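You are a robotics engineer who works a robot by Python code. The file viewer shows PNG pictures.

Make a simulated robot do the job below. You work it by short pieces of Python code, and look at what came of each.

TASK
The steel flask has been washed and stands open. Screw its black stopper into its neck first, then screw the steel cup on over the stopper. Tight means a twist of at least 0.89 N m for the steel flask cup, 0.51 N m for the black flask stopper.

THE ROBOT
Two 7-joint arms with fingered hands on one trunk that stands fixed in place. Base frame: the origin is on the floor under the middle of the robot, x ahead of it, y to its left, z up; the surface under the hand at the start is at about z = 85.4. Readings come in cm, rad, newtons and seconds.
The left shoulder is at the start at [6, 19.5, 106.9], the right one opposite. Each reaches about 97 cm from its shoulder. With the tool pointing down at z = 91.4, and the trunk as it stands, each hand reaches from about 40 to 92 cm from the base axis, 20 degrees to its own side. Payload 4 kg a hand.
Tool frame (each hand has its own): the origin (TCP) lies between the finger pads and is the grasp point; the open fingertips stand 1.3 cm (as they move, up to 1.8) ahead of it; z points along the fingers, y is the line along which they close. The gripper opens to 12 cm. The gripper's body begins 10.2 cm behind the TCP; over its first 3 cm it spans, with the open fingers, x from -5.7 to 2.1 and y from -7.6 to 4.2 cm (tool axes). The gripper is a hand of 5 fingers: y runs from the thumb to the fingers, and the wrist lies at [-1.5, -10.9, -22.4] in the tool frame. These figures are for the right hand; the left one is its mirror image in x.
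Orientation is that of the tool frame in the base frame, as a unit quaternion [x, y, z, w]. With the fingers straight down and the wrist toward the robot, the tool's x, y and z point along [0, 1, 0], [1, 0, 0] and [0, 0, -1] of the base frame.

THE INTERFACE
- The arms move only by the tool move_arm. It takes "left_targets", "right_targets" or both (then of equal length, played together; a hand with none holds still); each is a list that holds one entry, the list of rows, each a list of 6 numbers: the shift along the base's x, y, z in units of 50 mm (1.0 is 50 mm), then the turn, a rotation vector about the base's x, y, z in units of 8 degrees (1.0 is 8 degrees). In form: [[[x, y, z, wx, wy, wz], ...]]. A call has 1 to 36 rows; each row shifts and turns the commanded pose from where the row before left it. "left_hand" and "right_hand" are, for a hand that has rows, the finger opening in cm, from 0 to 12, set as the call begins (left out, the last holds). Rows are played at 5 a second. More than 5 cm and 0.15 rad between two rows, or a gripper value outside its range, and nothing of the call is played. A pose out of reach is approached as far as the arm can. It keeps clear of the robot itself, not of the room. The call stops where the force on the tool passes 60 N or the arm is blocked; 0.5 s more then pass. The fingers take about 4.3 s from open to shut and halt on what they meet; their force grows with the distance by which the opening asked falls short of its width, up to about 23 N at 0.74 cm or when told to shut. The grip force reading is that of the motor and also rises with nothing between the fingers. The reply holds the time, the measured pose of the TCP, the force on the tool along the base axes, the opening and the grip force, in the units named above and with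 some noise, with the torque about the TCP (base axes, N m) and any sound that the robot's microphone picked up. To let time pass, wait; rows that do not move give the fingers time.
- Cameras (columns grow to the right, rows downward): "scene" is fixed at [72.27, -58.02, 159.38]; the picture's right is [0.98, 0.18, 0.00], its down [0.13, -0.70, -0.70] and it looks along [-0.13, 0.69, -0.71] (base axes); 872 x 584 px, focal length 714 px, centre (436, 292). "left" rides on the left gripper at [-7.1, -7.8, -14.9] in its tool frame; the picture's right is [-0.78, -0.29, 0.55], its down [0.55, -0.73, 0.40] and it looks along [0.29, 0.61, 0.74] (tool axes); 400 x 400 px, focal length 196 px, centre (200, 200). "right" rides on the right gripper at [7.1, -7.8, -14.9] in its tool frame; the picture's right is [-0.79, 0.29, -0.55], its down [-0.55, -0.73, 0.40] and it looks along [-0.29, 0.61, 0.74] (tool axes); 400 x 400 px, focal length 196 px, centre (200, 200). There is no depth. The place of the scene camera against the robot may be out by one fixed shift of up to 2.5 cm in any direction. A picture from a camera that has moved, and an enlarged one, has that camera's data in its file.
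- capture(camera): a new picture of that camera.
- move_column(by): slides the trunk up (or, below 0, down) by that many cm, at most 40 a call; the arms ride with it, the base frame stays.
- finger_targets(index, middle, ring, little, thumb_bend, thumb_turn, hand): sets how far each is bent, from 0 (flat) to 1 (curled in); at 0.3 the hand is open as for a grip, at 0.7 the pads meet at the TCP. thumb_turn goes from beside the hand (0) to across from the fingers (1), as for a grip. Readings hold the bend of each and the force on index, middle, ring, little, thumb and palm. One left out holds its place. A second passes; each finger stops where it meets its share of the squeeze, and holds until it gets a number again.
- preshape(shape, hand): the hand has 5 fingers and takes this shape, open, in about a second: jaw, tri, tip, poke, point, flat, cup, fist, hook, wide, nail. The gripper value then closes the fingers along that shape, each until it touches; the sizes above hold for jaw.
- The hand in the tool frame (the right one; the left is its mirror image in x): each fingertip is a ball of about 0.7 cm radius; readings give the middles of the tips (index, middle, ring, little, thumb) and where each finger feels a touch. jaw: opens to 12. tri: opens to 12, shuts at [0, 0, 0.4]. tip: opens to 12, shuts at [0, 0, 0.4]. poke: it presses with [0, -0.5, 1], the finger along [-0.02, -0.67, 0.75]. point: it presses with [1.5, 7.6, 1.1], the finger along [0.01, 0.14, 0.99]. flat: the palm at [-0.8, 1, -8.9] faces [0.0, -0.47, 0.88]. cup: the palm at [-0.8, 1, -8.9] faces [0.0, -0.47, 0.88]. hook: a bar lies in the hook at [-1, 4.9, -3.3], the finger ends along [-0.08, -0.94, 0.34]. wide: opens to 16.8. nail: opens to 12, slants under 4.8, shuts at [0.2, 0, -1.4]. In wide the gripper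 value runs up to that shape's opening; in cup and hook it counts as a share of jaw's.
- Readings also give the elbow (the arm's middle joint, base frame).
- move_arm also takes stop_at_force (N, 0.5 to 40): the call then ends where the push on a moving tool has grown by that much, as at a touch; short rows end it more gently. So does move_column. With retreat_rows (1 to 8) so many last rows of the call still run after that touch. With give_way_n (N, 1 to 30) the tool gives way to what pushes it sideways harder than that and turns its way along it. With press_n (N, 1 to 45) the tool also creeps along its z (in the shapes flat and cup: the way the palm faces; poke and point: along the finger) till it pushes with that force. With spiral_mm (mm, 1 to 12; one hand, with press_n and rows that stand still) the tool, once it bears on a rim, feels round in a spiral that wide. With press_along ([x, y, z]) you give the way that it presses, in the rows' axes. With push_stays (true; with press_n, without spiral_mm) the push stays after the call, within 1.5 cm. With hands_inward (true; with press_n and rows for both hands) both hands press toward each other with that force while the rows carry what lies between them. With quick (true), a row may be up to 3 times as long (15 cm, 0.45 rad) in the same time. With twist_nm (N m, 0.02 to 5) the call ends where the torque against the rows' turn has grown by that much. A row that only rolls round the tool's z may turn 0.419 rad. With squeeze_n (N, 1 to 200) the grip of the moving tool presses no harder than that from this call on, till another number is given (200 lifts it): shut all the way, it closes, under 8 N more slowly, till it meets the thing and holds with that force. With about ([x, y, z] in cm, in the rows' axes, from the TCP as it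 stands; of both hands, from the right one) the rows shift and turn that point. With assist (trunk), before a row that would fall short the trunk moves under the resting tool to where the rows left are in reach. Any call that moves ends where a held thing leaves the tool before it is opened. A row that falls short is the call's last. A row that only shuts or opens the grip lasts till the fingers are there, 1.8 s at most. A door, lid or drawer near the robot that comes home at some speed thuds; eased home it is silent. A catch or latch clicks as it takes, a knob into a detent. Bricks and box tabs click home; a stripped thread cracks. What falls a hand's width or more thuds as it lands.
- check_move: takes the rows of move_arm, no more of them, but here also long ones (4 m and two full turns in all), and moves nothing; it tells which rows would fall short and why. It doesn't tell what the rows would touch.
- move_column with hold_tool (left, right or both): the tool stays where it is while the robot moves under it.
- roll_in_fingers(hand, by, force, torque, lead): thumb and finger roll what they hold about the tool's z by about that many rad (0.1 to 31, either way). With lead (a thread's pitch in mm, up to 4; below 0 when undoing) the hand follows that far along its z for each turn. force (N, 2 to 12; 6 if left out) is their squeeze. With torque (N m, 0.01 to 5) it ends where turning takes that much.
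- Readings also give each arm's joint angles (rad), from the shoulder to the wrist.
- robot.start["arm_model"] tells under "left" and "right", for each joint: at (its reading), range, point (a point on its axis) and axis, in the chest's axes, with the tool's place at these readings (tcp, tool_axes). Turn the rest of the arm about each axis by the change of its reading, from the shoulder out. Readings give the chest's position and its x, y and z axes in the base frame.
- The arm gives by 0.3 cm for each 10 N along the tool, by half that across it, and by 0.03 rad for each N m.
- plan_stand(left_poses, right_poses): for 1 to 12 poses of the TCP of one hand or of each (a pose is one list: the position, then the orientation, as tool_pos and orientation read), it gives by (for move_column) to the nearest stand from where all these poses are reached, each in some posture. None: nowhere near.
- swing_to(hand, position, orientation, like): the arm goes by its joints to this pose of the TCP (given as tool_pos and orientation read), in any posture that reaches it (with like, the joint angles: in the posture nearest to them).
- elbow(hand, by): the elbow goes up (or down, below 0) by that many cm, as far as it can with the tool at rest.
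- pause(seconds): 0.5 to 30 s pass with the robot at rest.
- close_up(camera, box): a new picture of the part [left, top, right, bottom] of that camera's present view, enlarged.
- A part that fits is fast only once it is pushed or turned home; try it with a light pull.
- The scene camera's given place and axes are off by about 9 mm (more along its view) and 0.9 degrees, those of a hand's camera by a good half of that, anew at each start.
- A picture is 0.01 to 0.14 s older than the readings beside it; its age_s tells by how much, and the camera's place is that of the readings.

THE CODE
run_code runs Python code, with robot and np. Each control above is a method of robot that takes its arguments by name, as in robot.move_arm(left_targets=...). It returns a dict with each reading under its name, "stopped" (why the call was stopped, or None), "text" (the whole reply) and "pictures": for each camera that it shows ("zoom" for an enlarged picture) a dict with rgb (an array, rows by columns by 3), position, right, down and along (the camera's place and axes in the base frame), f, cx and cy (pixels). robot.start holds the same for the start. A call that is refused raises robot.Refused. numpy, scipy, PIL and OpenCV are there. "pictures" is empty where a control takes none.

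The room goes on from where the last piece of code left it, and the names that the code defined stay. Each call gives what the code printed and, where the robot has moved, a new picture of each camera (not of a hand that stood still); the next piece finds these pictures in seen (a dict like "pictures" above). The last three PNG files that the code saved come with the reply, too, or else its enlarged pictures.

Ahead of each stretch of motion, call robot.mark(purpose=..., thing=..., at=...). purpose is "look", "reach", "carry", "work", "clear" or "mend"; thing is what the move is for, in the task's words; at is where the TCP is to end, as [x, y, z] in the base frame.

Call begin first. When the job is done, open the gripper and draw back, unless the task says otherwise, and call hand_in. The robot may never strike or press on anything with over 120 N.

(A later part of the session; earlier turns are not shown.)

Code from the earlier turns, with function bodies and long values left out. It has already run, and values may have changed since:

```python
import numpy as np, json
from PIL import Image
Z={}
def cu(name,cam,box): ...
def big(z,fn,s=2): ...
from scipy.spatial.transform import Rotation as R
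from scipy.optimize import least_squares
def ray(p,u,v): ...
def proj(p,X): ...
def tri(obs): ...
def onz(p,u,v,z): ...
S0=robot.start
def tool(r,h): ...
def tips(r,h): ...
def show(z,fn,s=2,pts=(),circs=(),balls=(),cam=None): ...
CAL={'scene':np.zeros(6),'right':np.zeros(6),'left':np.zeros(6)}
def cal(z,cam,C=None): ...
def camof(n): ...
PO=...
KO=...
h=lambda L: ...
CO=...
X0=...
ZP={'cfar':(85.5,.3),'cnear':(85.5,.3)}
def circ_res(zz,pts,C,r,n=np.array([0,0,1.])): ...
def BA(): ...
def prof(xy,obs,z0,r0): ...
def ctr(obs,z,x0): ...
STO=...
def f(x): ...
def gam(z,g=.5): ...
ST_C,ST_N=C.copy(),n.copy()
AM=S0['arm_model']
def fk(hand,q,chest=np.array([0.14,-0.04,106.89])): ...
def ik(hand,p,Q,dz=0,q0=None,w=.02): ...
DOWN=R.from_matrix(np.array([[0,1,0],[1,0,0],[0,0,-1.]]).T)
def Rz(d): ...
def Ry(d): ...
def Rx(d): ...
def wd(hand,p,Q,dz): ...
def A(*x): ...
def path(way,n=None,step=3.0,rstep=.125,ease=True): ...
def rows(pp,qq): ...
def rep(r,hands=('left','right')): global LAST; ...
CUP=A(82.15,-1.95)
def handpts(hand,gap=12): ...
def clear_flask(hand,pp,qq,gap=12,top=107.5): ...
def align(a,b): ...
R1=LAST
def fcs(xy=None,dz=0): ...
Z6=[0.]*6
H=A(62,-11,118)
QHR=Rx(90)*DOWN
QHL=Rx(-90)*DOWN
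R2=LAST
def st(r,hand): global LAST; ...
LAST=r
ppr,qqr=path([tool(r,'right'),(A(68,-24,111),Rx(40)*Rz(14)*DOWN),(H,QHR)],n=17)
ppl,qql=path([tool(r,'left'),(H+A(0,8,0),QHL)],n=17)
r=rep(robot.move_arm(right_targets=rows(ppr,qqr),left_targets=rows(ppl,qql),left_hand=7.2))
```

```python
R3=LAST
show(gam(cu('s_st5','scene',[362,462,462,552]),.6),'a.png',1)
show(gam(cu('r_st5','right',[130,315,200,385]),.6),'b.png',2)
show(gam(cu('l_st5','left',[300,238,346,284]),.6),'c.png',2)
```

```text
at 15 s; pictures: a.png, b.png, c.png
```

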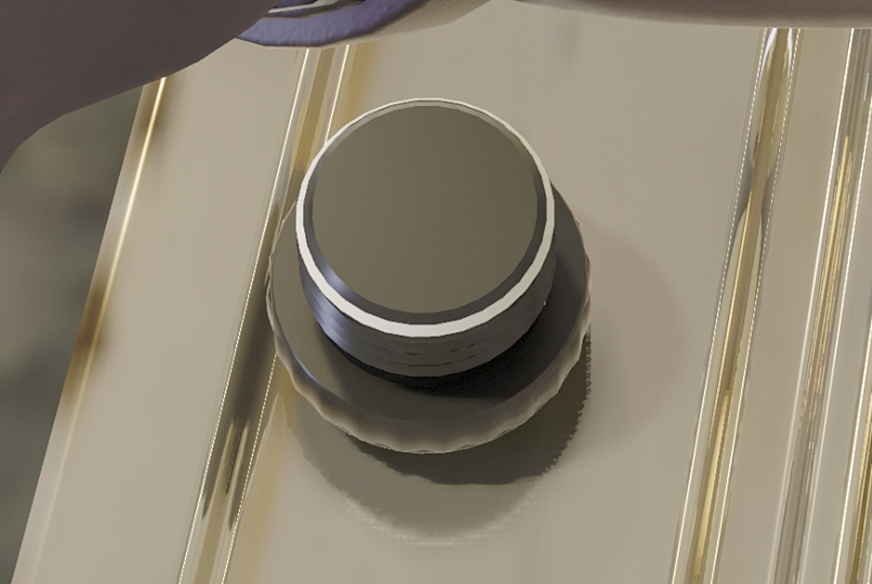

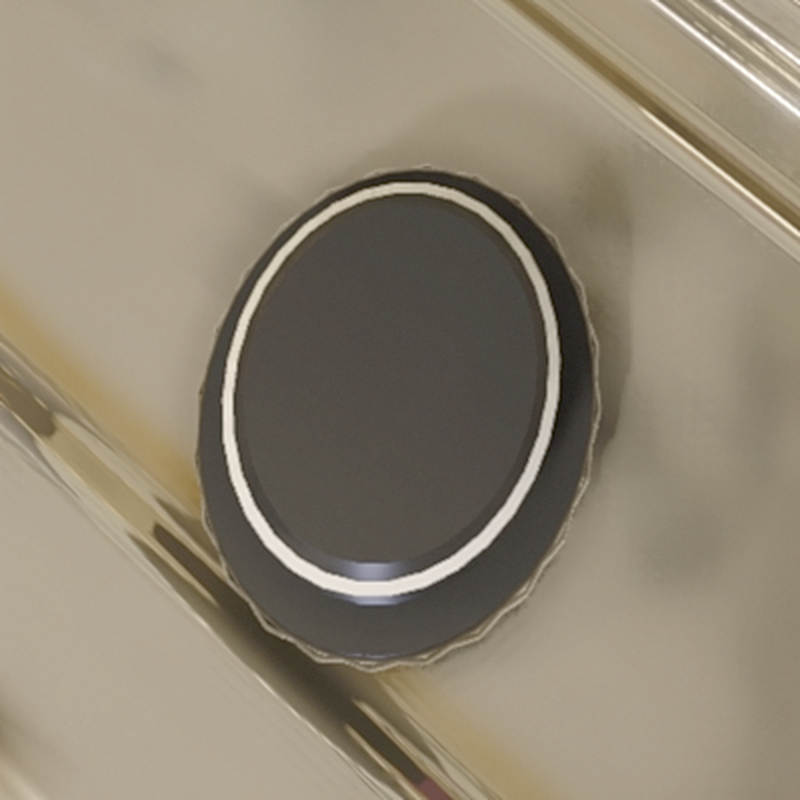

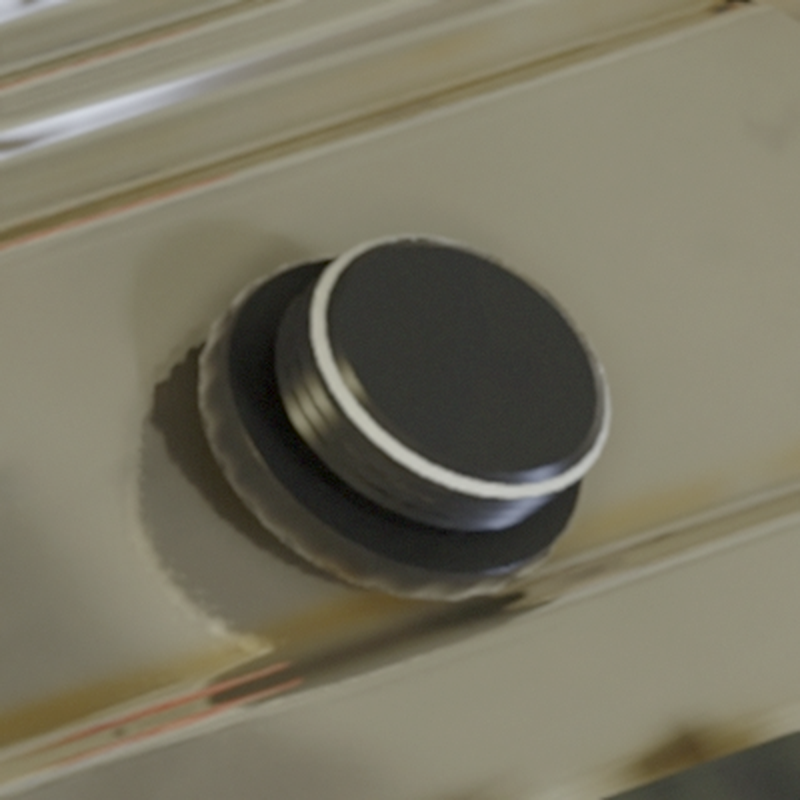

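```python
CO['neck_in']+=[('r_neck3',h([(146,160),(190,70),(300,46),(450,86),(580,180),(657,325),(625,412),(510,447),(380,425),(250,352),(175,260)])),
                ('l_neck3',h([(344,350),(400,250),(520,182),(660,157),(770,178),(400,432),(520,460),(650,440),(780,373)]))]
CO.pop('st_top',None);X0.pop('st_top',None)
SH={'top':[0,1.84],'gbot':[.2,2.07],'tend':[1.6,2.08],'htop':[2.2,2.56],'hbot':[3.2,2.62]}
SP={'A':np.r_[ST_C,ST_N],'B':A(63,-25,89.5,0,0,1)}
SO={'A':{k:list(v) for k,v in STO.items() if k in SH},
    'B':{'top':[('s_st5',[(313,205),(425,105),(538,208),(425,313),(345,282),(505,282),(345,135),(505,135)]),('r_st5',h([(375,563),(430,552)]))],
         'gbot':[('s_st5',[(296,222),(335,306),(425,338),(515,306),(555,222)]),('r_st5',h([(222,400),(375,596),(561,370),(415,182),(275,548),(495,530),(290,248),(520,245)])),('l_st5',h([(309,325),(360,430),(450,488),(520,499),(585,470)]))],
         'tend':[('s_st5',[(302,280),(345,350),(425,377),(510,350),(545,308)]),('l_st5',h([(276,360),(320,455),(420,520),(490,530)]))],
         'htop':[('s_st5',[(271,285),(320,385),(425,424),(530,390),(584,290),(575,220)]),('l_st5',h([(230,355),(280,470),(400,558),(490,574),(560,540),(275,275)]))],
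         'hbot':[('s_st5',[(277,350),(330,422),(425,453),(520,425),(578,355)]),('l_st5',h([(199,390),(250,507),(360,583),(450,600)]))]}}
SO['A']['gbot'].append(('r_st2',h([(234,430),(275,525),(350,556),(265,345)])))
SO['A']['gbot'].append(('r_st3',h([(283,365),(320,475),(315,275)])))
SO['A']['tend'].append(('r_st3',h([(241,400),(275,495),(262,320)])))
SO['A']['htop'].append(('r_st3',h([(195,405),(235,520),(225,305)])))
SO['A']['hbot'].append(('r_st3',h([(164,420),(200,535)])))
SO['A']['hbot'].append(('r_st2',h([(142,460),(185,565),(260,603)])))
def BA(verbose=False):
    groups=[('C',CAL),('V',X0),('S',SH),('P',SP)]
    x0=np.concatenate([np.array(v,float) for _,g in groups for v in g.values()])
    def un(x):
        o={};i=0
        for nm,g in groups:
            o[nm]={}
            for k,v in g.items():o[nm][k]=x[i:i+len(v)];i+=len(v)
        return o
    def f(x,verbose=False):
        o=un(x);C,V=o['C'],o['V'];r=[]
        r+=list(C['scene'][:3]/1.8)+list(C['scene'][3:]/.012)
        for c in('left','right'): r+=list(C[c][:3]/.3)+list(C[c][3:]/.007)
        cc={}
        def g(n):
            if n not in cc: cc[n]=cal(Z[n],camof(n),C)
            return cc[n]
        for k,L in PO.items():
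            for n,u,v in L:
                oo,d=ray(g(n),u,v);e=np.cross(d,V[k][:3]-oo);r+=list(e/.07)
                if verbose:print(k,n,np.linalg.norm(e).round(2))
        for n,u,v,X,s in KO:
            oo,d=ray(g(n),u,v);e=np.cross(d,X-oo);r+=list(e/s)
            if verbose:print('known',n,np.linalg.norm(e).round(2))
        for k,L in CO.items():
            for n,pts in L:
                e=circ_res(g(n),pts,V[k][:3],V[k][3]);r+=list(e/.07)
                if verbose:print(k,n,e.round(2))
        for ep,D in SO.items():
            P=o['P'][ep];nn=P[3:]/np.linalg.norm(P[3:]);r.append((np.linalg.norm(P[3:])-1)*100)
            for k,L in D.items():
                for n,pts in L:
                    e=circ_res(g(n),pts,P[:3]-nn*o['S'][k][0],o['S'][k][1],nn);r+=list(e/.08)
                    if verbose:print(ep,k,n,e.round(2))
        r.append(o['S']['top'][0]*100)
        for k,(z,s) in ZP.items(): r.append((V[k][2]-z)/s)
        return np.array(r)
    s=least_squares(f,x0);f(s.x,verbose);o=un(s.x);SD=un(np.sqrt(np.diag(np.linalg.inv(s.jac.T@s.jac))))
    for nm,g in groups:
        for k in g: g[k]=o[nm][k];print(nm,k,g[k],SD[nm][k].round(2))
BA(True)
```

```text
cuptop s_neck 0.09
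cuptop r_dr 0.05
cuptop l_dr 0.12
cfar s_dr 0.03
cfar r_dr 0.03
cfar l_dr 0.08
cnear s_dr 0.06
cnear l_dr 0.06
known s_lh 0.11
known s_lh 0.07
known s_hand 0.08
known s_hand 0.06
known r_th 0.12
known l_th 0.05
neck_in s_neck [ 0.   -0.   -0.01  0.02  0.03 -0.   -0.03 -0.02]
neck_in r_fl [-0.06  0.03  0.03 -0.03  0.02 -0.02]
neck_in l_all [ 0.04 -0.08 -0.15 -0.1  -0.02]
neck_in r_neck3 [-0.    0.04  0.02  0.01 -0.01  0.02  0.02 -0.01  0.01  0.03 -0.  ]
neck_in l_neck3 [ 0.03 -0.01 -0.    0.01 -0.01  0.05  0.06  0.03  0.01]
A top s_st [-0.04 -0.02 -0.01 -0.02 -0.03 -0.01]
A top r_st [0.04 0.03 0.06 0.07 0.08]
A gbot s_st [ 0.   -0.01  0.02 -0.03]
A gbot r_st [-0.02 -0.06 -0.01  0.03]
A gbot r_st2 [-0.03 -0.09 -0.04  0.03]
A gbot r_st3 [ 0.03  0.03 -0.01]
A tend s_st [ 0.   -0.06  0.    0.  ]
A tend r_st [-0.02  0.02  0.03  0.01]
A tend r_st3 [ 0.01  0.05 -0.06]
A htop s_st [ 0.01  0.04 -0.   -0.   -0.02 -0.01]
A htop r_st [-0.04 -0.02  0.01 -0.02]
A htop r_st3 [ 0.    0.02 -0.06]
A hbot s_st [ 0.02 -0.   -0.02 -0.    0.04]
A hbot r_st [-0.02 -0.03  0.03  0.   -0.02]
A hbot r_st3 [-0.    0.08]
A hbot r_st2 [ 0.01 -0.07 -0.04]
B top s_st5 [-0.01  0.02 -0.03 -0.02 -0.03 -0.02  0.04 -0.01]
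B top r_st5 [-0.03 -0.01]
B gbot s_st5 [0.02 0.03 0.02 0.04 0.  ]
B gbot r_st5 [ 0.05  0.01  0.02  0.03 -0.02 -0.05 -0.04 -0.04]
B gbot l_st5 [ 0.02  0.02  0.03  0.03 -0.01]
B tend s_st5 [-0.01 -0.01 -0.01  0.02  0.03]
B tend l_st5 [-0.   -0.02 -0.02  0.03]
B htop s_st5 [0.02 0.02 0.04 0.06 0.01 0.03]
B htop l_st5 [-0.   -0.1  -0.05  0.03  0.01 -0.  ]
B hbot s_st5 [ 0.01 -0.02 -0.03 -0.02  0.01]
B hbot l_st5 [ 0.04  0.02 -0.    0.02]
C scene [ 0.008  1.946 -0.222 -0.026  0.003  0.006] [0.18 0.19 0.17 0.   0.   0.  ]
C right [-0.085 -0.429  0.456  0.002 -0.001 -0.002] [0.09 0.08 0.06 0.   0.   0.  ]
C left [ 0.028 -0.072  0.025 -0.007 -0.008 -0.015] [0.1  0.14 0.12 0.   0.   0.  ]
V cuptop [82.216 -1.911 91.665] [0.11 0.1  0.14]
V cfar [103.383  10.259  85.897] [0.17 0.13 0.17]
V cnear [57.877 10.055 85.807] [0.08 0.11 0.17]
V neck_in [ 74.447 -14.823 107.503   2.148] [0.07 0.08 0.09 0.02]
S top [-0.     1.835] [0.01 0.02]
S gbot [0.255 2.081] [0.08 0.02]
S tend [1.632 2.088] [0.12 0.05]
S htop [2.174 2.57 ] [0.08 0.02]
S hbot [3.26  2.612] [0.11 0.05]
P A [ 74.072 -26.305  89.263   0.249   0.01    0.968] [0.09 0.08 0.12 0.01 0.01 0.01]
P B [ 63.603 -24.866  89.246   0.006   0.018   1.   ] [0.08 0.08 0.14 0.01 0.02 0.01]
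at 15 s; pictures: none, as the robot has not moved
```

```python
FL=X0['neck_in'][:2].copy()
SB=SP['B'][:3].copy()
def scs(C,n): return [(np.array(C)-np.array(n)*d,r,n) for d,r in SH.values()]
Qg=Rz(30)*DOWN
Pg=A(SB[0],SB[1],87.0)-Qg.apply([0,-.15,0])
pp,qq=path([tool(LAST,'right'),(Pg+A(0,0,8),Qg),(Pg+A(0,0,1.2),Qg)],step=2.2)
print(len(pp),clear_flask('right',pp,qq,7.2))
robot.mark(purpose="mend",thing="black flask stopper",at=list(map(float,Pg)))
r=robot.move_arm(right_targets=rows(pp,qq),right_hand=7.0);st(r,'right');print(pp[-1],tips(r,'right'))
show(gam(cu('r_st6','right',[120,180,260,320]),.7),'a.png',2,circs=scs(SB,SP['B'][3:]),cam='right',balls=[(t,.7) for t in tips(LAST,'right')[[0,1,4]]])
show(gam(cu('l_st6','left',[295,228,355,288]),.7),'b.png',2,circs=scs(SB,SP['B'][3:]),cam='left',balls=[(t,.7) for t in tips(LAST,'right')[[0,1,4]]])
```

```text
14 [3.8 3.7 3.8 4.1 4.  3.8 3.8 3.8 3.7 3.6 3.6 3.6 3.6 3.6]
t=17.9 stop=None right pos=[ 63.96 -24.8   88.14] z=[ 0.002 -0.001 -1.   ] yaw=30.0
   F [0.3, 0.1, 0.5] mean None T [-0.02, 0.02, 0.0] gap 6.99 ff [0.0, 0.0, 0.1, 0.0, 0.0, 0.0]
   > right joints allow a turn about the tool's z of: [3.665, -3.142]
[ 63.733 -24.791  88.2  ] [[ 67.097 -21.893  87.683]
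 [ 68.018 -23.509  87.686]
 [ 64.318 -27.433  94.683]
 [ 64.91  -28.66   95.426]
 [ 60.167 -26.91   87.686]]
at 18 s; pictures: scene, right, a.png, b.png
```

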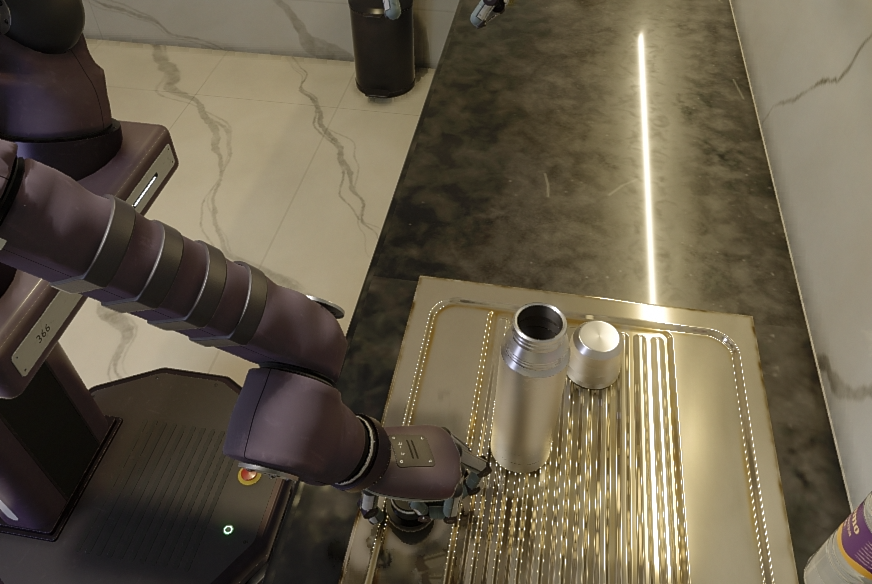

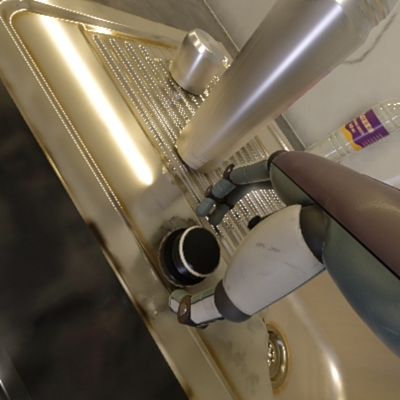

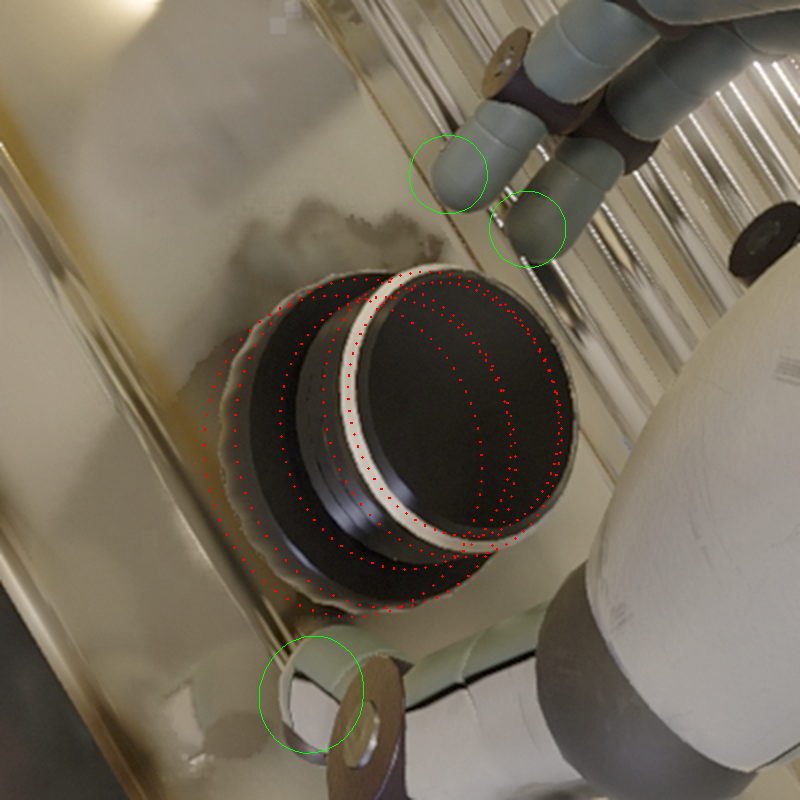

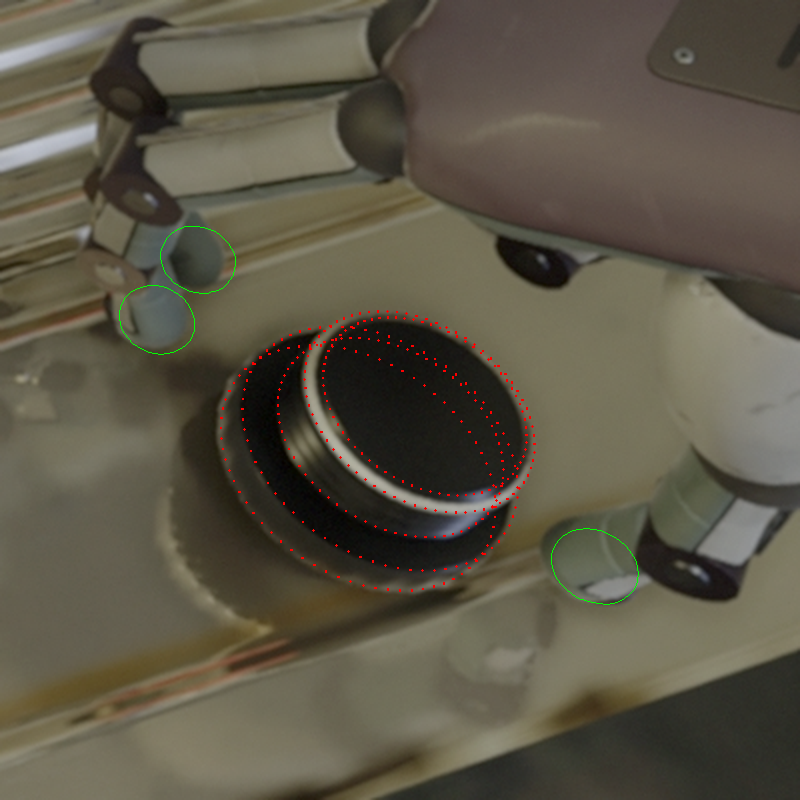

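```python
def nudge(hand,P,Q=None,n=3,still=0,**kw):
    p,q=tool(LAST,hand);pp,qq=path([(p,q),(P,q if Q is None else Q)],n=n,ease=False)
    r=robot.move_arm(**{hand+'_targets':[rows(pp,qq)[0]+[Z6]*still]},**kw);st(r,hand);return r
r=nudge('right',Pg,Qg,n=3,stop_at_force=4);print(Pg,tips(r,'right')[[0,1,4]])
```

```text
t=18.9 stop=None right pos=[ 63.65 -24.97  87.26] z=[ 0.002 -0.004 -1.   ] yaw=30.0
   F [0.3, -1.5, 2.6] mean None T [-0.03, 0.13, 0.01] gap 6.98 ff [0.0, 0.0, 0.1, 0.0, 3.7, 0.0]
   > right joints allow a turn about the tool's z of: [3.665, -3.142]
[ 63.733 -24.791  87.   ] [[ 66.788 -22.064  86.797]
 [ 67.709 -23.68   86.805]
 [ 59.858 -27.081  86.809]]
at 19 s; pictures: scene, right
```

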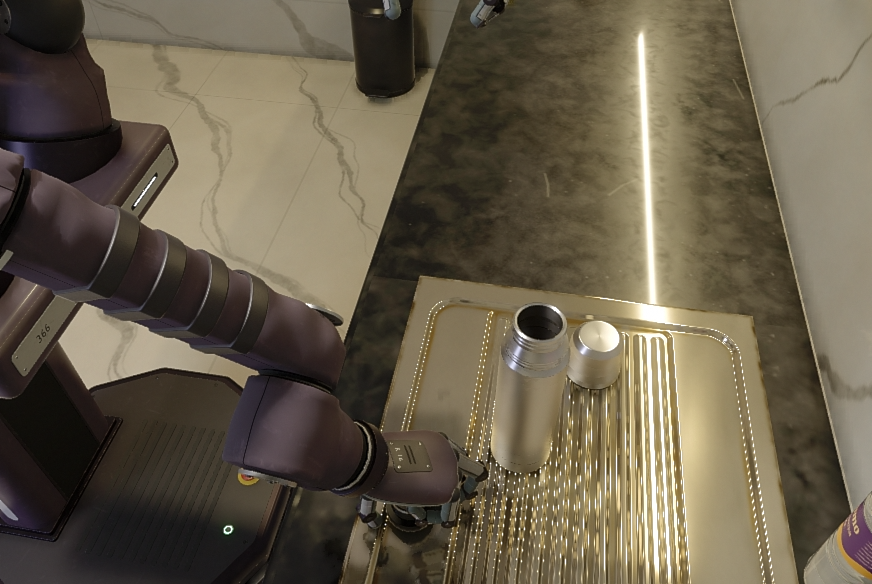

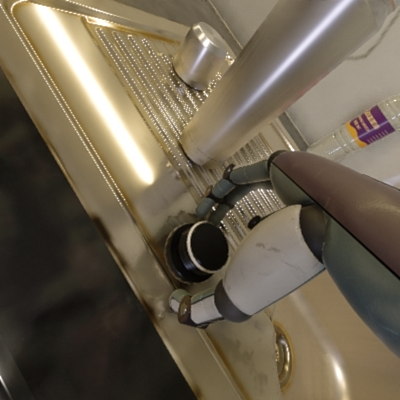

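```python
p,q=tool(LAST,'right')
r=nudge('right',A(Pg[0]+.12,Pg[1]+.05,p[2]),n=1,still=3,right_hand=5.7,squeeze_n=8);print(Pg,tips(r,'right')[[0,1,4]],r.get('right_touch'))
show(gam(cu('r_st7','right',[130,180,270,320]),.7),'a.png',2,circs=scs(SB,SP['B'][3:]),cam='right',balls=[(t,.7) for t in tips(LAST,'right')[[0,1,4]]])
show(gam(cu('l_st7','left',[295,228,355,288]),.7),'b.png',2,circs=scs(SB,SP['B'][3:]),cam='left',balls=[(t,.7) for t in tips(LAST,'right')[[0,1,4]]])
```

```text
t=20.1 stop=None right pos=[ 63.73 -24.85  87.17] z=[-0.002 -0.008 -1.   ] yaw=30.0
   F [-2.1, -1.0, 5.8] mean [-1.83, -1.13, 6.6] T [-0.1, 0.25, 0.01] gap 5.42 ff [0.0, 0.0, 0.0, 0.0, 5.9, 0.0]
   > right joints allow a turn about the tool's z of: [3.665, -3.142]
[ 63.733 -24.791  87.   ] [[ 66.032 -22.462  86.676]
 [ 66.93  -24.056  86.836]
 [ 60.6   -26.613  86.801]] [None, None, None, None, [0.38, -3.94, 1.22]]
at 20 s; pictures: scene, right, a.png, b.png
```

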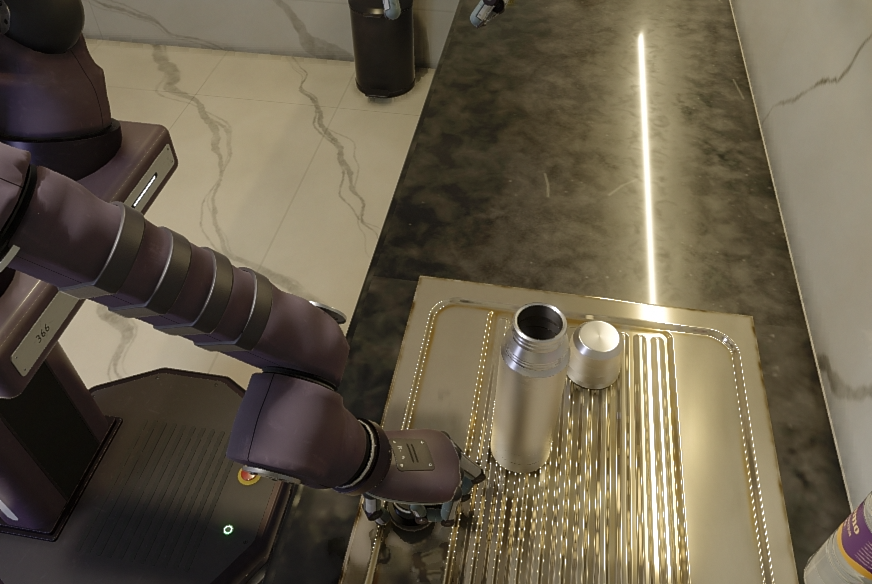

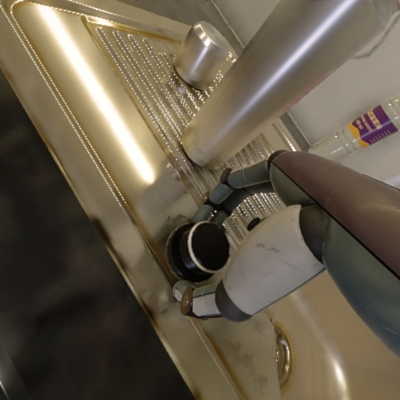

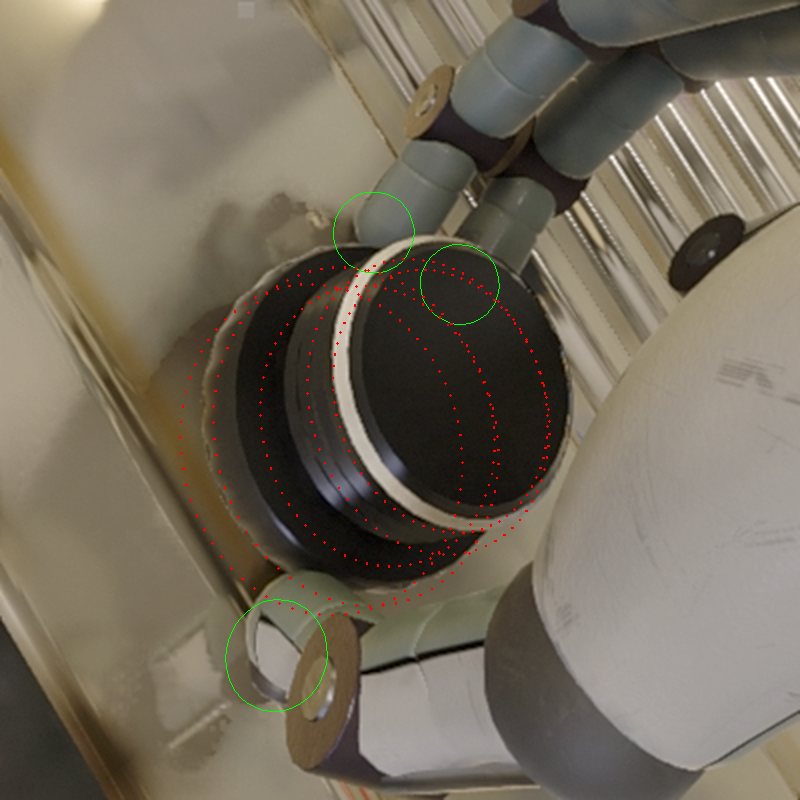

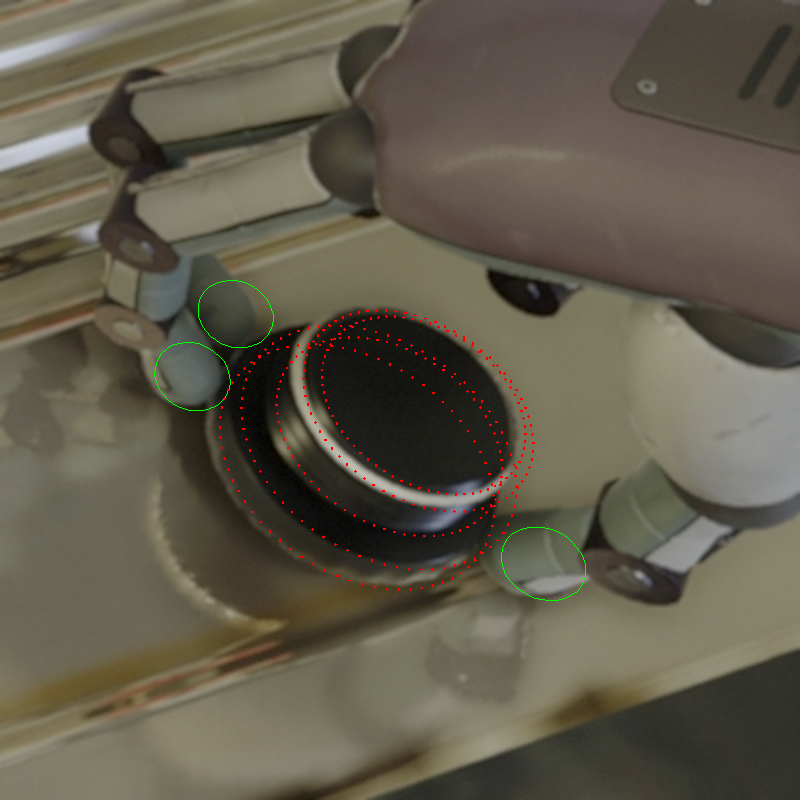

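```python
r=robot.move_arm(right_targets=[[Z6]*5],right_hand=0,squeeze_n=8);st(r,'right');print(r['right_fingertips'],r.get('right_touch'),r['right_bend'])
show(gam(cu('r_st8','right',[130,180,270,320]),.7),'a.png',2)
show(gam(cu('l_st8','left',[295,228,355,288]),.7),'b.png',2)
```

```text
t=22.1 stop=None right pos=[ 63.73 -24.85  87.19] z=[-0.002 -0.008 -1.   ] yaw=30.0
   F [-1.0, -1.5, 7.7] mean [-1.86, -1.16, 7.24] T [-0.15, 0.31, 0.0] gap 4.4 ff [3.6, 2.8, 0.0, 0.0, 14.3, 0.0]
   > right joints allow a turn about the tool's z of: [3.665, -3.142]
[[0.92, 2.68, 0.53], [-0.89, 2.62, 0.5], [-2.42, -0.76, -7.68], [-3.67, -0.81, -8.2], [-0.03, -3.39, 0.37]] [[0.84, 2.15, 0.43], [-0.71, 2.11, 0.54], None, None, [0.25, -3.36, 0.82]] [0.57, 0.57, 1.0, 1.0, 0.54, 1.0]
at 22 s; pictures: scene, right, a.png, b.png
```

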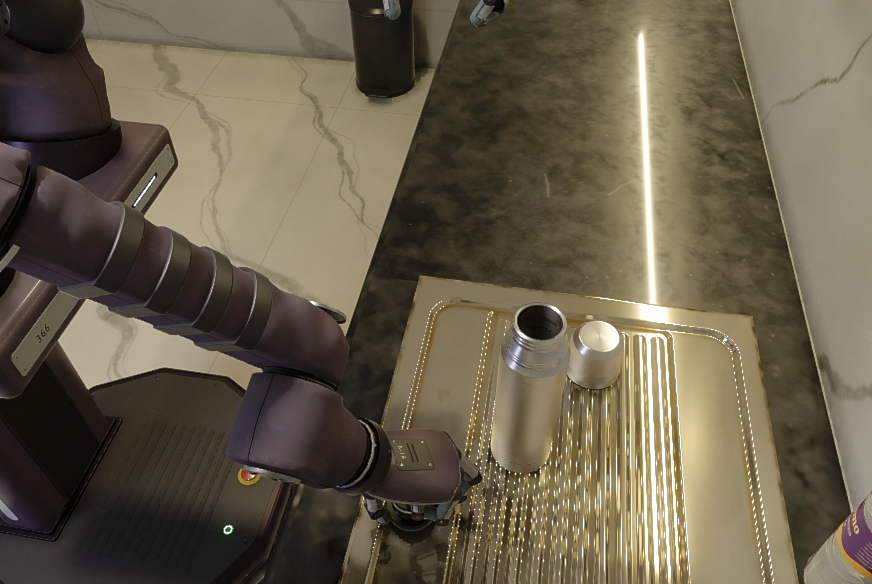

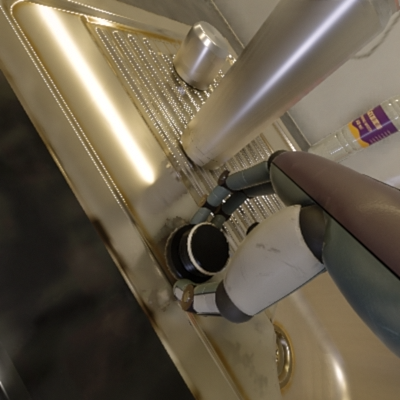

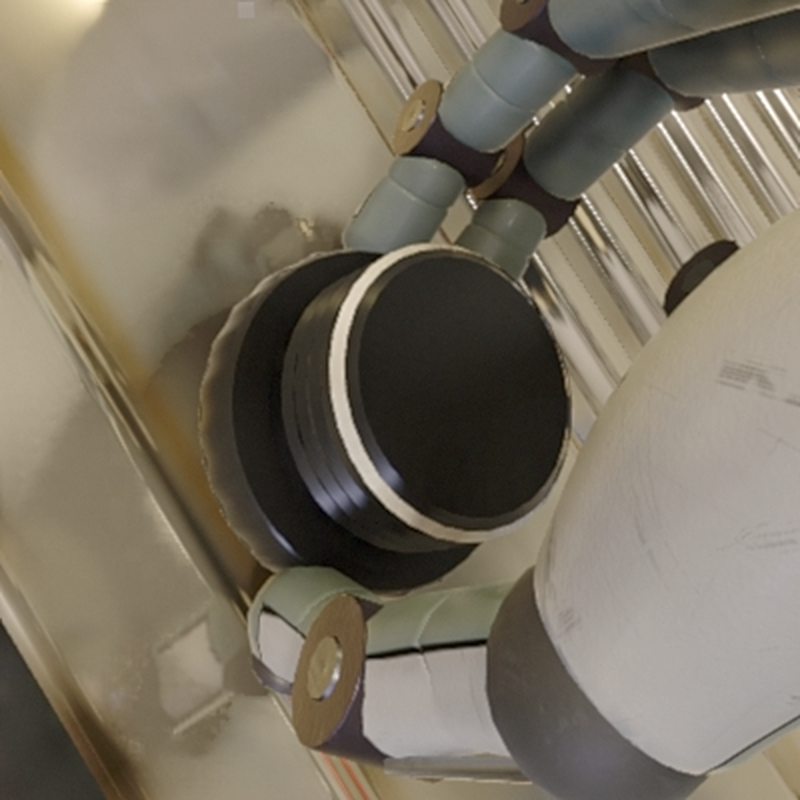

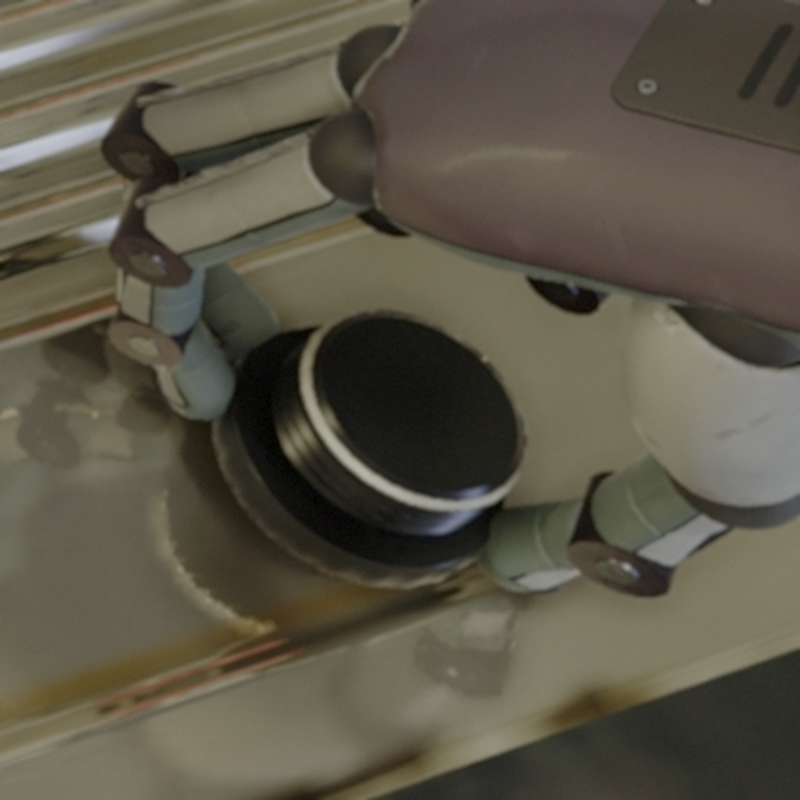

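```python
H=A(63,-26,101)
robot.mark(purpose="carry",thing="black flask stopper",at=list(H))
p,q=tool(LAST,'right')
pp,qq=path([(p,q),(p+A(0,0,2),q),(p+A(-.2,-.4,5),Rx(15)*Rz(25)*DOWN)],n=8)
r=robot.move_arm(right_targets=rows(pp,qq));st(r,'right');print(r['right_fingertips'],r.get('right_touch'),r['right_bend'])
cu('r_st9','right',[130,180,270,320])
def sbs(names,fn,g=.7,s=2):
    im=np.hstack([gam(Z[n],g)['rgb'] for n in names]);im=Image.fromarray(im);im.resize((im.width*s,im.height*s),Image.LANCZOS).save(fn)
sbs(['r_st8','r_st9'],'a.png')
```

```text
t=24.2 stop=None right pos=[ 63.56 -25.03  92.03] z=[ 0.002  0.27  -0.963] yaw=24.5
   F [-0.2, -0.4, -1.1] mean None T [-0.03, 0.01, -0.04] gap 4.37 ff [4.2, 3.5, 0.0, 0.0, 8.0, 0.0]
   > right joints allow a turn about the tool's z of: [3.665, -2.967]
[[0.92, 2.68, 0.53], [-0.87, 2.76, 0.55], [-2.43, -0.72, -7.85], [-3.77, -0.78, -8.46], [-0.03, -3.39, 0.37]] [[0.78, 2.22, 0.47], [-0.78, 2.18, 0.49], None, None, [0.0, -2.84, 0.45]] [0.56, 0.57, 1.0, 1.0, 0.54, 1.0]
at 24 s; pictures: scene, right, a.png
```

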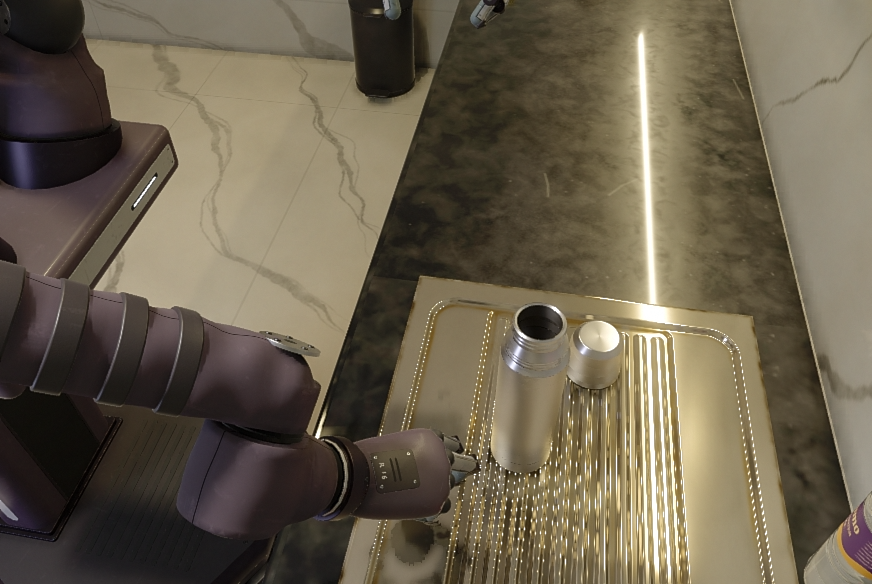

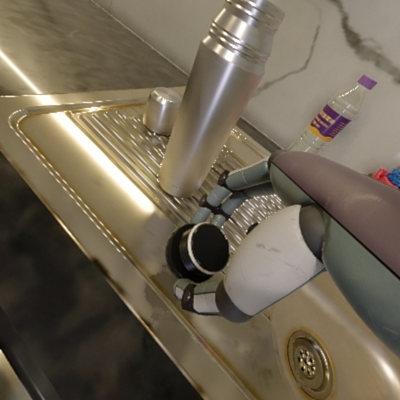

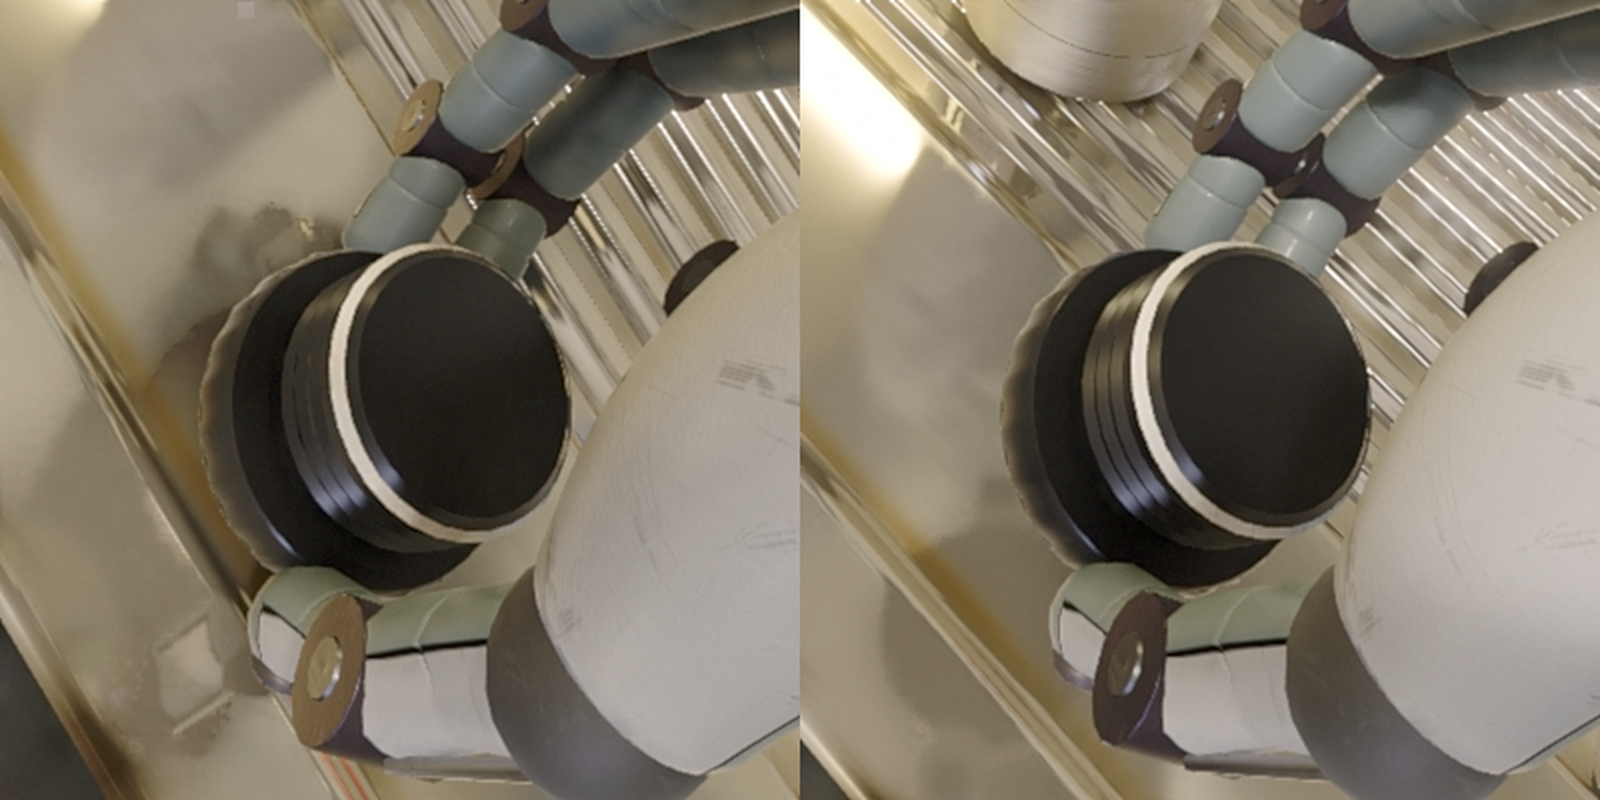

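```python
def fkax(hand,q,chest):
    m=AM[hand];Rm=np.eye(3);t=np.zeros(3);P=[];Ax=[]
    for i in range(7):
        p=np.array(m['point'][i]);a=np.array(m['axis'][i]);a=a/np.linalg.norm(a)
        P.append(Rm@p+t+chest);Ax.append(Rm@a)
        Ri=R.from_rotvec(a*(q[i]-m['at'][i])).as_matrix()
        t=t+Rm@(p-Ri@p);Rm=Rm@Ri
    return np.array(P),np.array(Ax),Rm@np.array(m['tcp'])+t+chest
sc=cal(S0['pictures']['scene'],'scene')
for rr,obs in((R1,[(495,462),(508,275)]),(R2,[(485,431),(505,232)]),(R3,[(337,236)])):
    P,Ax,tc=fkax('right',rr['right_joint angles'],np.array(rr['chest position']));print(tc,rr['right_tool_pos'],P[5],Ax[5])
    for u,v in obs:
        o,d=ray(sc,u,v);s=np.linalg.lstsq(np.stack([Ax[5],-d],1),o-P[5],rcond=None);print('  along axis6',s[0][0].round(1),'dist',s[0][1].round(1),'miss',np.sqrt(s[1]).round(1))
def armpath(hand,pp,qq,q0=None):
    q=np.array(LAST[hand+'_joint angles'] if q0 is None else q0);dz=LAST['chest position'][2]-106.89;out=[]
    for p,Q in zip(pp,qq):
        q,e=ik(hand,p,Q,dz,q);out.append(q)
    return np.array(out)
def armpts(hand,q):
    P,Ax,_=fkax(hand,q,np.array(LAST['chest position']))
    L=[np.r_[P[5]+Ax[5]*s,4.3] for s in(-5,-2.5,0,2.5,5)]
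    L+=[np.r_[P[5]+(P[4]-P[5])*s,4.3+1.2*s] for s in np.linspace(.15,1,7)]+[np.r_[P[3],7]]
    return np.array(L)
def allpts(hand,p,Q,q,gap):
    Hh=handpts(hand,gap);Hh=Hh[Hh[:,3]<4.9];return np.vstack([np.c_[p+Q.apply(Hh[:,:3]),Hh[:,3]],armpts(hand,q)])
def cyl_clear(X,xy,r,top):
    dr=np.linalg.norm(X[:,:2]-xy,axis=1)-r;dz=X[:,2]-top
    return (np.where(dz>0,np.hypot(np.maximum(dr,0),dz),dr)-X[:,3]).min()
def survey(hand,pp,qq,gap,q0=None,top=107.5,other=None):
    qs=armpath(hand,pp,qq,q0);o=[]
    for p,Q,q in zip(pp,qq,qs):
        X=allpts(hand,p,Q,q,gap)
        row=[cyl_clear(X,FL,3.42,top),cyl_clear(X,CUP,3.42,91.7),(X[:,2]-X[:,3]).min()-85.9]
        if other is not None: row.append((np.linalg.norm(X[:,None,:3]-other[None,:,:3],axis=2)-X[:,None,3]-other[None,:,3]).min())
        o.append(row)
    for nm,v in zip(('flask','cup','top','other'),np.array(o).T):print(hand,nm,v.round(1))
    print('q end',qs[-1].round(2));return qs
H=A(62.5,-27,104)
QHR=Rx(90)*DOWN;QHL=Ry(75)*Rx(-90)*DOWN
ppr,qqr=path([tool(LAST,'right'),(A(63,-26,99.5),Rx(48)*Rz(14)*DOWN),(H,QHR)],n=22)
ppl,qql=path([tool(LAST,'left'),(H+A(-.3,6,0),QHL)],n=22)
qr=survey('right',ppr,qqr,5);ql=survey('left',ppl,qql,7)
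print(robot.check_move(right_targets=rows(ppr,qqr),left_targets=rows(ppl,qql))['text'])
```

```text
[ 74.65  -26.079  94.425] [74.75, -26.06, 94.31] [ 71.569 -32.388 118.322] [-0.072  0.96   0.269]
  along axis6 -3.7 dist 47.2 miss [0.3]
  along axis6 10.1 dist 52.3 miss [0.5]
[ 73.911 -26.328  98.546] [73.99, -26.37, 98.17] [ 70.841 -32.671 122.435] [-0.053  0.959  0.277]
  along axis6 -3.8 dist 43.5 miss [0.3]
  along axis6 10.3 dist 49.3 miss [0.5]
[ 69.273 -24.913 109.284] [69.23, -24.76, 109.0] [ 60.904 -40.582 126.742] [0.159 0.662 0.733]
  along axis6 9.8 dist 36.6 miss [0.5]
right flask [5.6 5.7 6.  6.5 7.  7.4 7.9 8.1 8.2 8.4 8.5 8.7 8.8 8.9 9.1 9.2 9.3 9.5 9.6 9.7 9.8 9.9 9.9]
right cup [21.3 21.5 22.  22.4 22.7 23.  23.4 23.8 24.1 24.5 24.9 25.2 25.5 25.8 26.  26.1 26.1 26.1 26.1 26.1 26.1 26.1 26.1]
right top [ 3.7  4.   4.6  5.4  6.2  7.   7.6  8.3  8.8  9.3  9.7 10.1 10.5 10.8 11.2 11.5 11.8 11.3 10.4  9.5  8.7  8.2  8. ]
q end [ 1.17  1.06  0.98  1.42  0.62  0.9  -0.53]
left flask [26.6 26.  24.7 22.8 21.  19.2 17.4 15.6 13.9 12.2 10.7  9.2  7.9  6.8  6.1  5.6  5.1  4.6  4.3  4.4  4.7  4.9  5.1]
left cup [35.2 34.6 33.5 31.9 30.4 29.  27.7 26.5 25.4 24.5 23.4 22.3 21.3 20.4 19.6 18.8 18.2 17.8 17.8 18.1 18.3 18.3 18.4]
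left top [35.6 35.1 34.  32.6 31.1 29.7 28.3 27.  25.6 24.3 23.1 21.8 20.7 19.5 18.1 16.7 15.3 14.  12.7 11.5 10.5 10.   9.7]
q end [-0.19  0.93  0.29  1.48  0.62  0.47  1.21]
every row is in reach
left fingertips at the last pose, as now bent (base frame): [[64.0, -21.5, 100.1], [62.3, -21.5, 99.7], [59.5, -14.5, 104.4], [58.2, -13.7, 104.1], [60.9, -21.4, 108.3]]
right fingertips at the last pose, as now bent (base frame): [[65.2, -26.5, 104.9], [65.2, -26.5, 103.1], [61.8, -34.8, 101.6], [61.7, -35.4, 100.3], [59.1, -26.6, 104.0]]
at 24 s; pictures: scene
```

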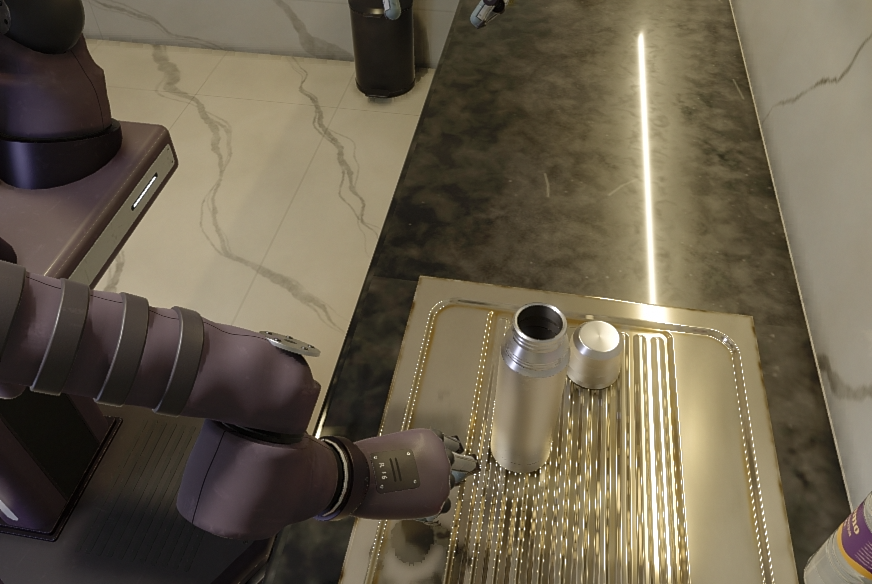

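```python
def armpts(hand,q):
    P,Ax,_=fkax(hand,q,np.array(LAST['chest position']));a=Ax[5]*(1 if hand=='right' else -1)
    L=[np.r_[P[5]+a*s,4.4] for s in(-.5,2,4.5,7)]+[np.r_[P[6],3.8]]
    L+=[np.r_[P[5]+(P[4]-P[5])*s+a*6.5*max(0,1-s/.8),4.0+1.5*s] for s in np.linspace(.15,1,7)]+[np.r_[P[3],7]]
    return np.array(L)
qr=survey('right',ppr,qqr,5);ql=survey('left',ppl,qql,7)
mn=min(cyl_clear(allpts('left',p,Q,q,7),FL,3.42,107.5) for p,Q,q in zip(ppl,qql,ql))
assert mn>3
r=robot.move_arm(right_targets=rows(ppr,qqr),left_targets=rows(ppl,qql));st(r,'right');st(r,'left');print(r['right_fingertips'],r.get('right_touch'),r['right_bend'])
cu('r_st10','right',[130,180,270,320]);cu('l_st10','left',[150,180,290,320])
sbs(['r_st10','l_st10'],'a.png')
u,v=proj(sc,H);show(gam(cu('s_st10','scene',[int(u-80),int(v-70),int(u+80),int(v+50)]),.7),'b.png',1)
```

```text
right flask [5.6 5.7 6.  6.5 7.  7.4 7.9 8.1 8.2 8.4 8.5 8.7 8.8 8.9 9.1 9.2 9.3 9.5 9.6 9.7 9.8 9.9 9.9]
right cup [21.3 21.5 22.  22.4 22.7 23.  23.4 23.8 24.1 24.5 24.9 25.2 25.5 25.8 26.  26.1 26.1 26.1 26.1 26.1 26.1 26.1 26.1]
right top [ 3.7  4.   4.6  5.4  6.2  7.   7.6  8.3  8.8  9.3  9.7 10.1 10.5 10.8 11.2 11.5 11.8 12.1 12.3 12.5 12.6 12.  11.8]
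q end [ 1.17  1.06  0.98  1.42  0.62  0.9  -0.53]
left flask [26.6 26.  24.7 22.8 21.  19.2 17.4 15.6 13.9 12.2 10.7  9.2  7.9  6.8  6.1  5.6  5.1  4.6  4.3  4.4  4.7  4.9  5.1]
left cup [35.2 34.6 33.5 31.9 30.4 29.  27.7 26.5 25.4 24.5 23.4 22.3 21.3 20.4 19.6 18.8 18.2 17.8 17.8 18.1 18.3 18.3 18.4]
left top [35.6 35.1 34.  32.6 31.1 29.7 28.3 27.  25.6 24.3 23.1 21.8 20.7 19.5 18.1 16.7 15.3 14.  12.7 11.5 10.5 10.   9.7]
q end [-0.19  0.93  0.29  1.48  0.62  0.47  1.21]
t=29.9 stop=None right pos=[ 62.74 -27.   104.03] z=[-0.004  1.     0.   ] yaw=0.2
   F [-0.1, 1.0, -0.2] mean None T [0.01, -0.01, -0.01] gap 4.37 ff [4.2, 3.5, 0.0, 0.0, 8.0, 0.0]
   > left joints allow a turn about the tool's z of: [1.745, -1.92]
   > right joints allow a turn about the tool's z of: [2.269, -1.745]
t=29.9 stop=None left pos=[ 61.97 -21.1  103.91] z=[ 0.001 -1.     0.   ] yaw=0.0
   F [0.3, -0.2, -0.2] mean None T [-0.01, -0.01, -0.01] gap 7.19 ff [0.0, 0.0, 0.1, 0.0, 0.0, 0.0]
   > left joints allow a turn about the tool's z of: [1.745, -1.92]
   > right joints allow a turn about the tool's z of: [2.269, -1.745]
[[0.92, 2.68, 0.53], [-0.87, 2.76, 0.55], [-2.43, -0.72, -7.85], [-3.77, -0.78, -8.46], [-0.03, -3.39, 0.37]] [[0.78, 2.21, 0.46], [-0.78, 2.19, 0.45], None, None, [0.06, -2.82, 0.37]] [0.56, 0.57, 1.0, 1.0, 0.54, 1.0]
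at 30 s; pictures: scene, right, left, a.png, b.png
```

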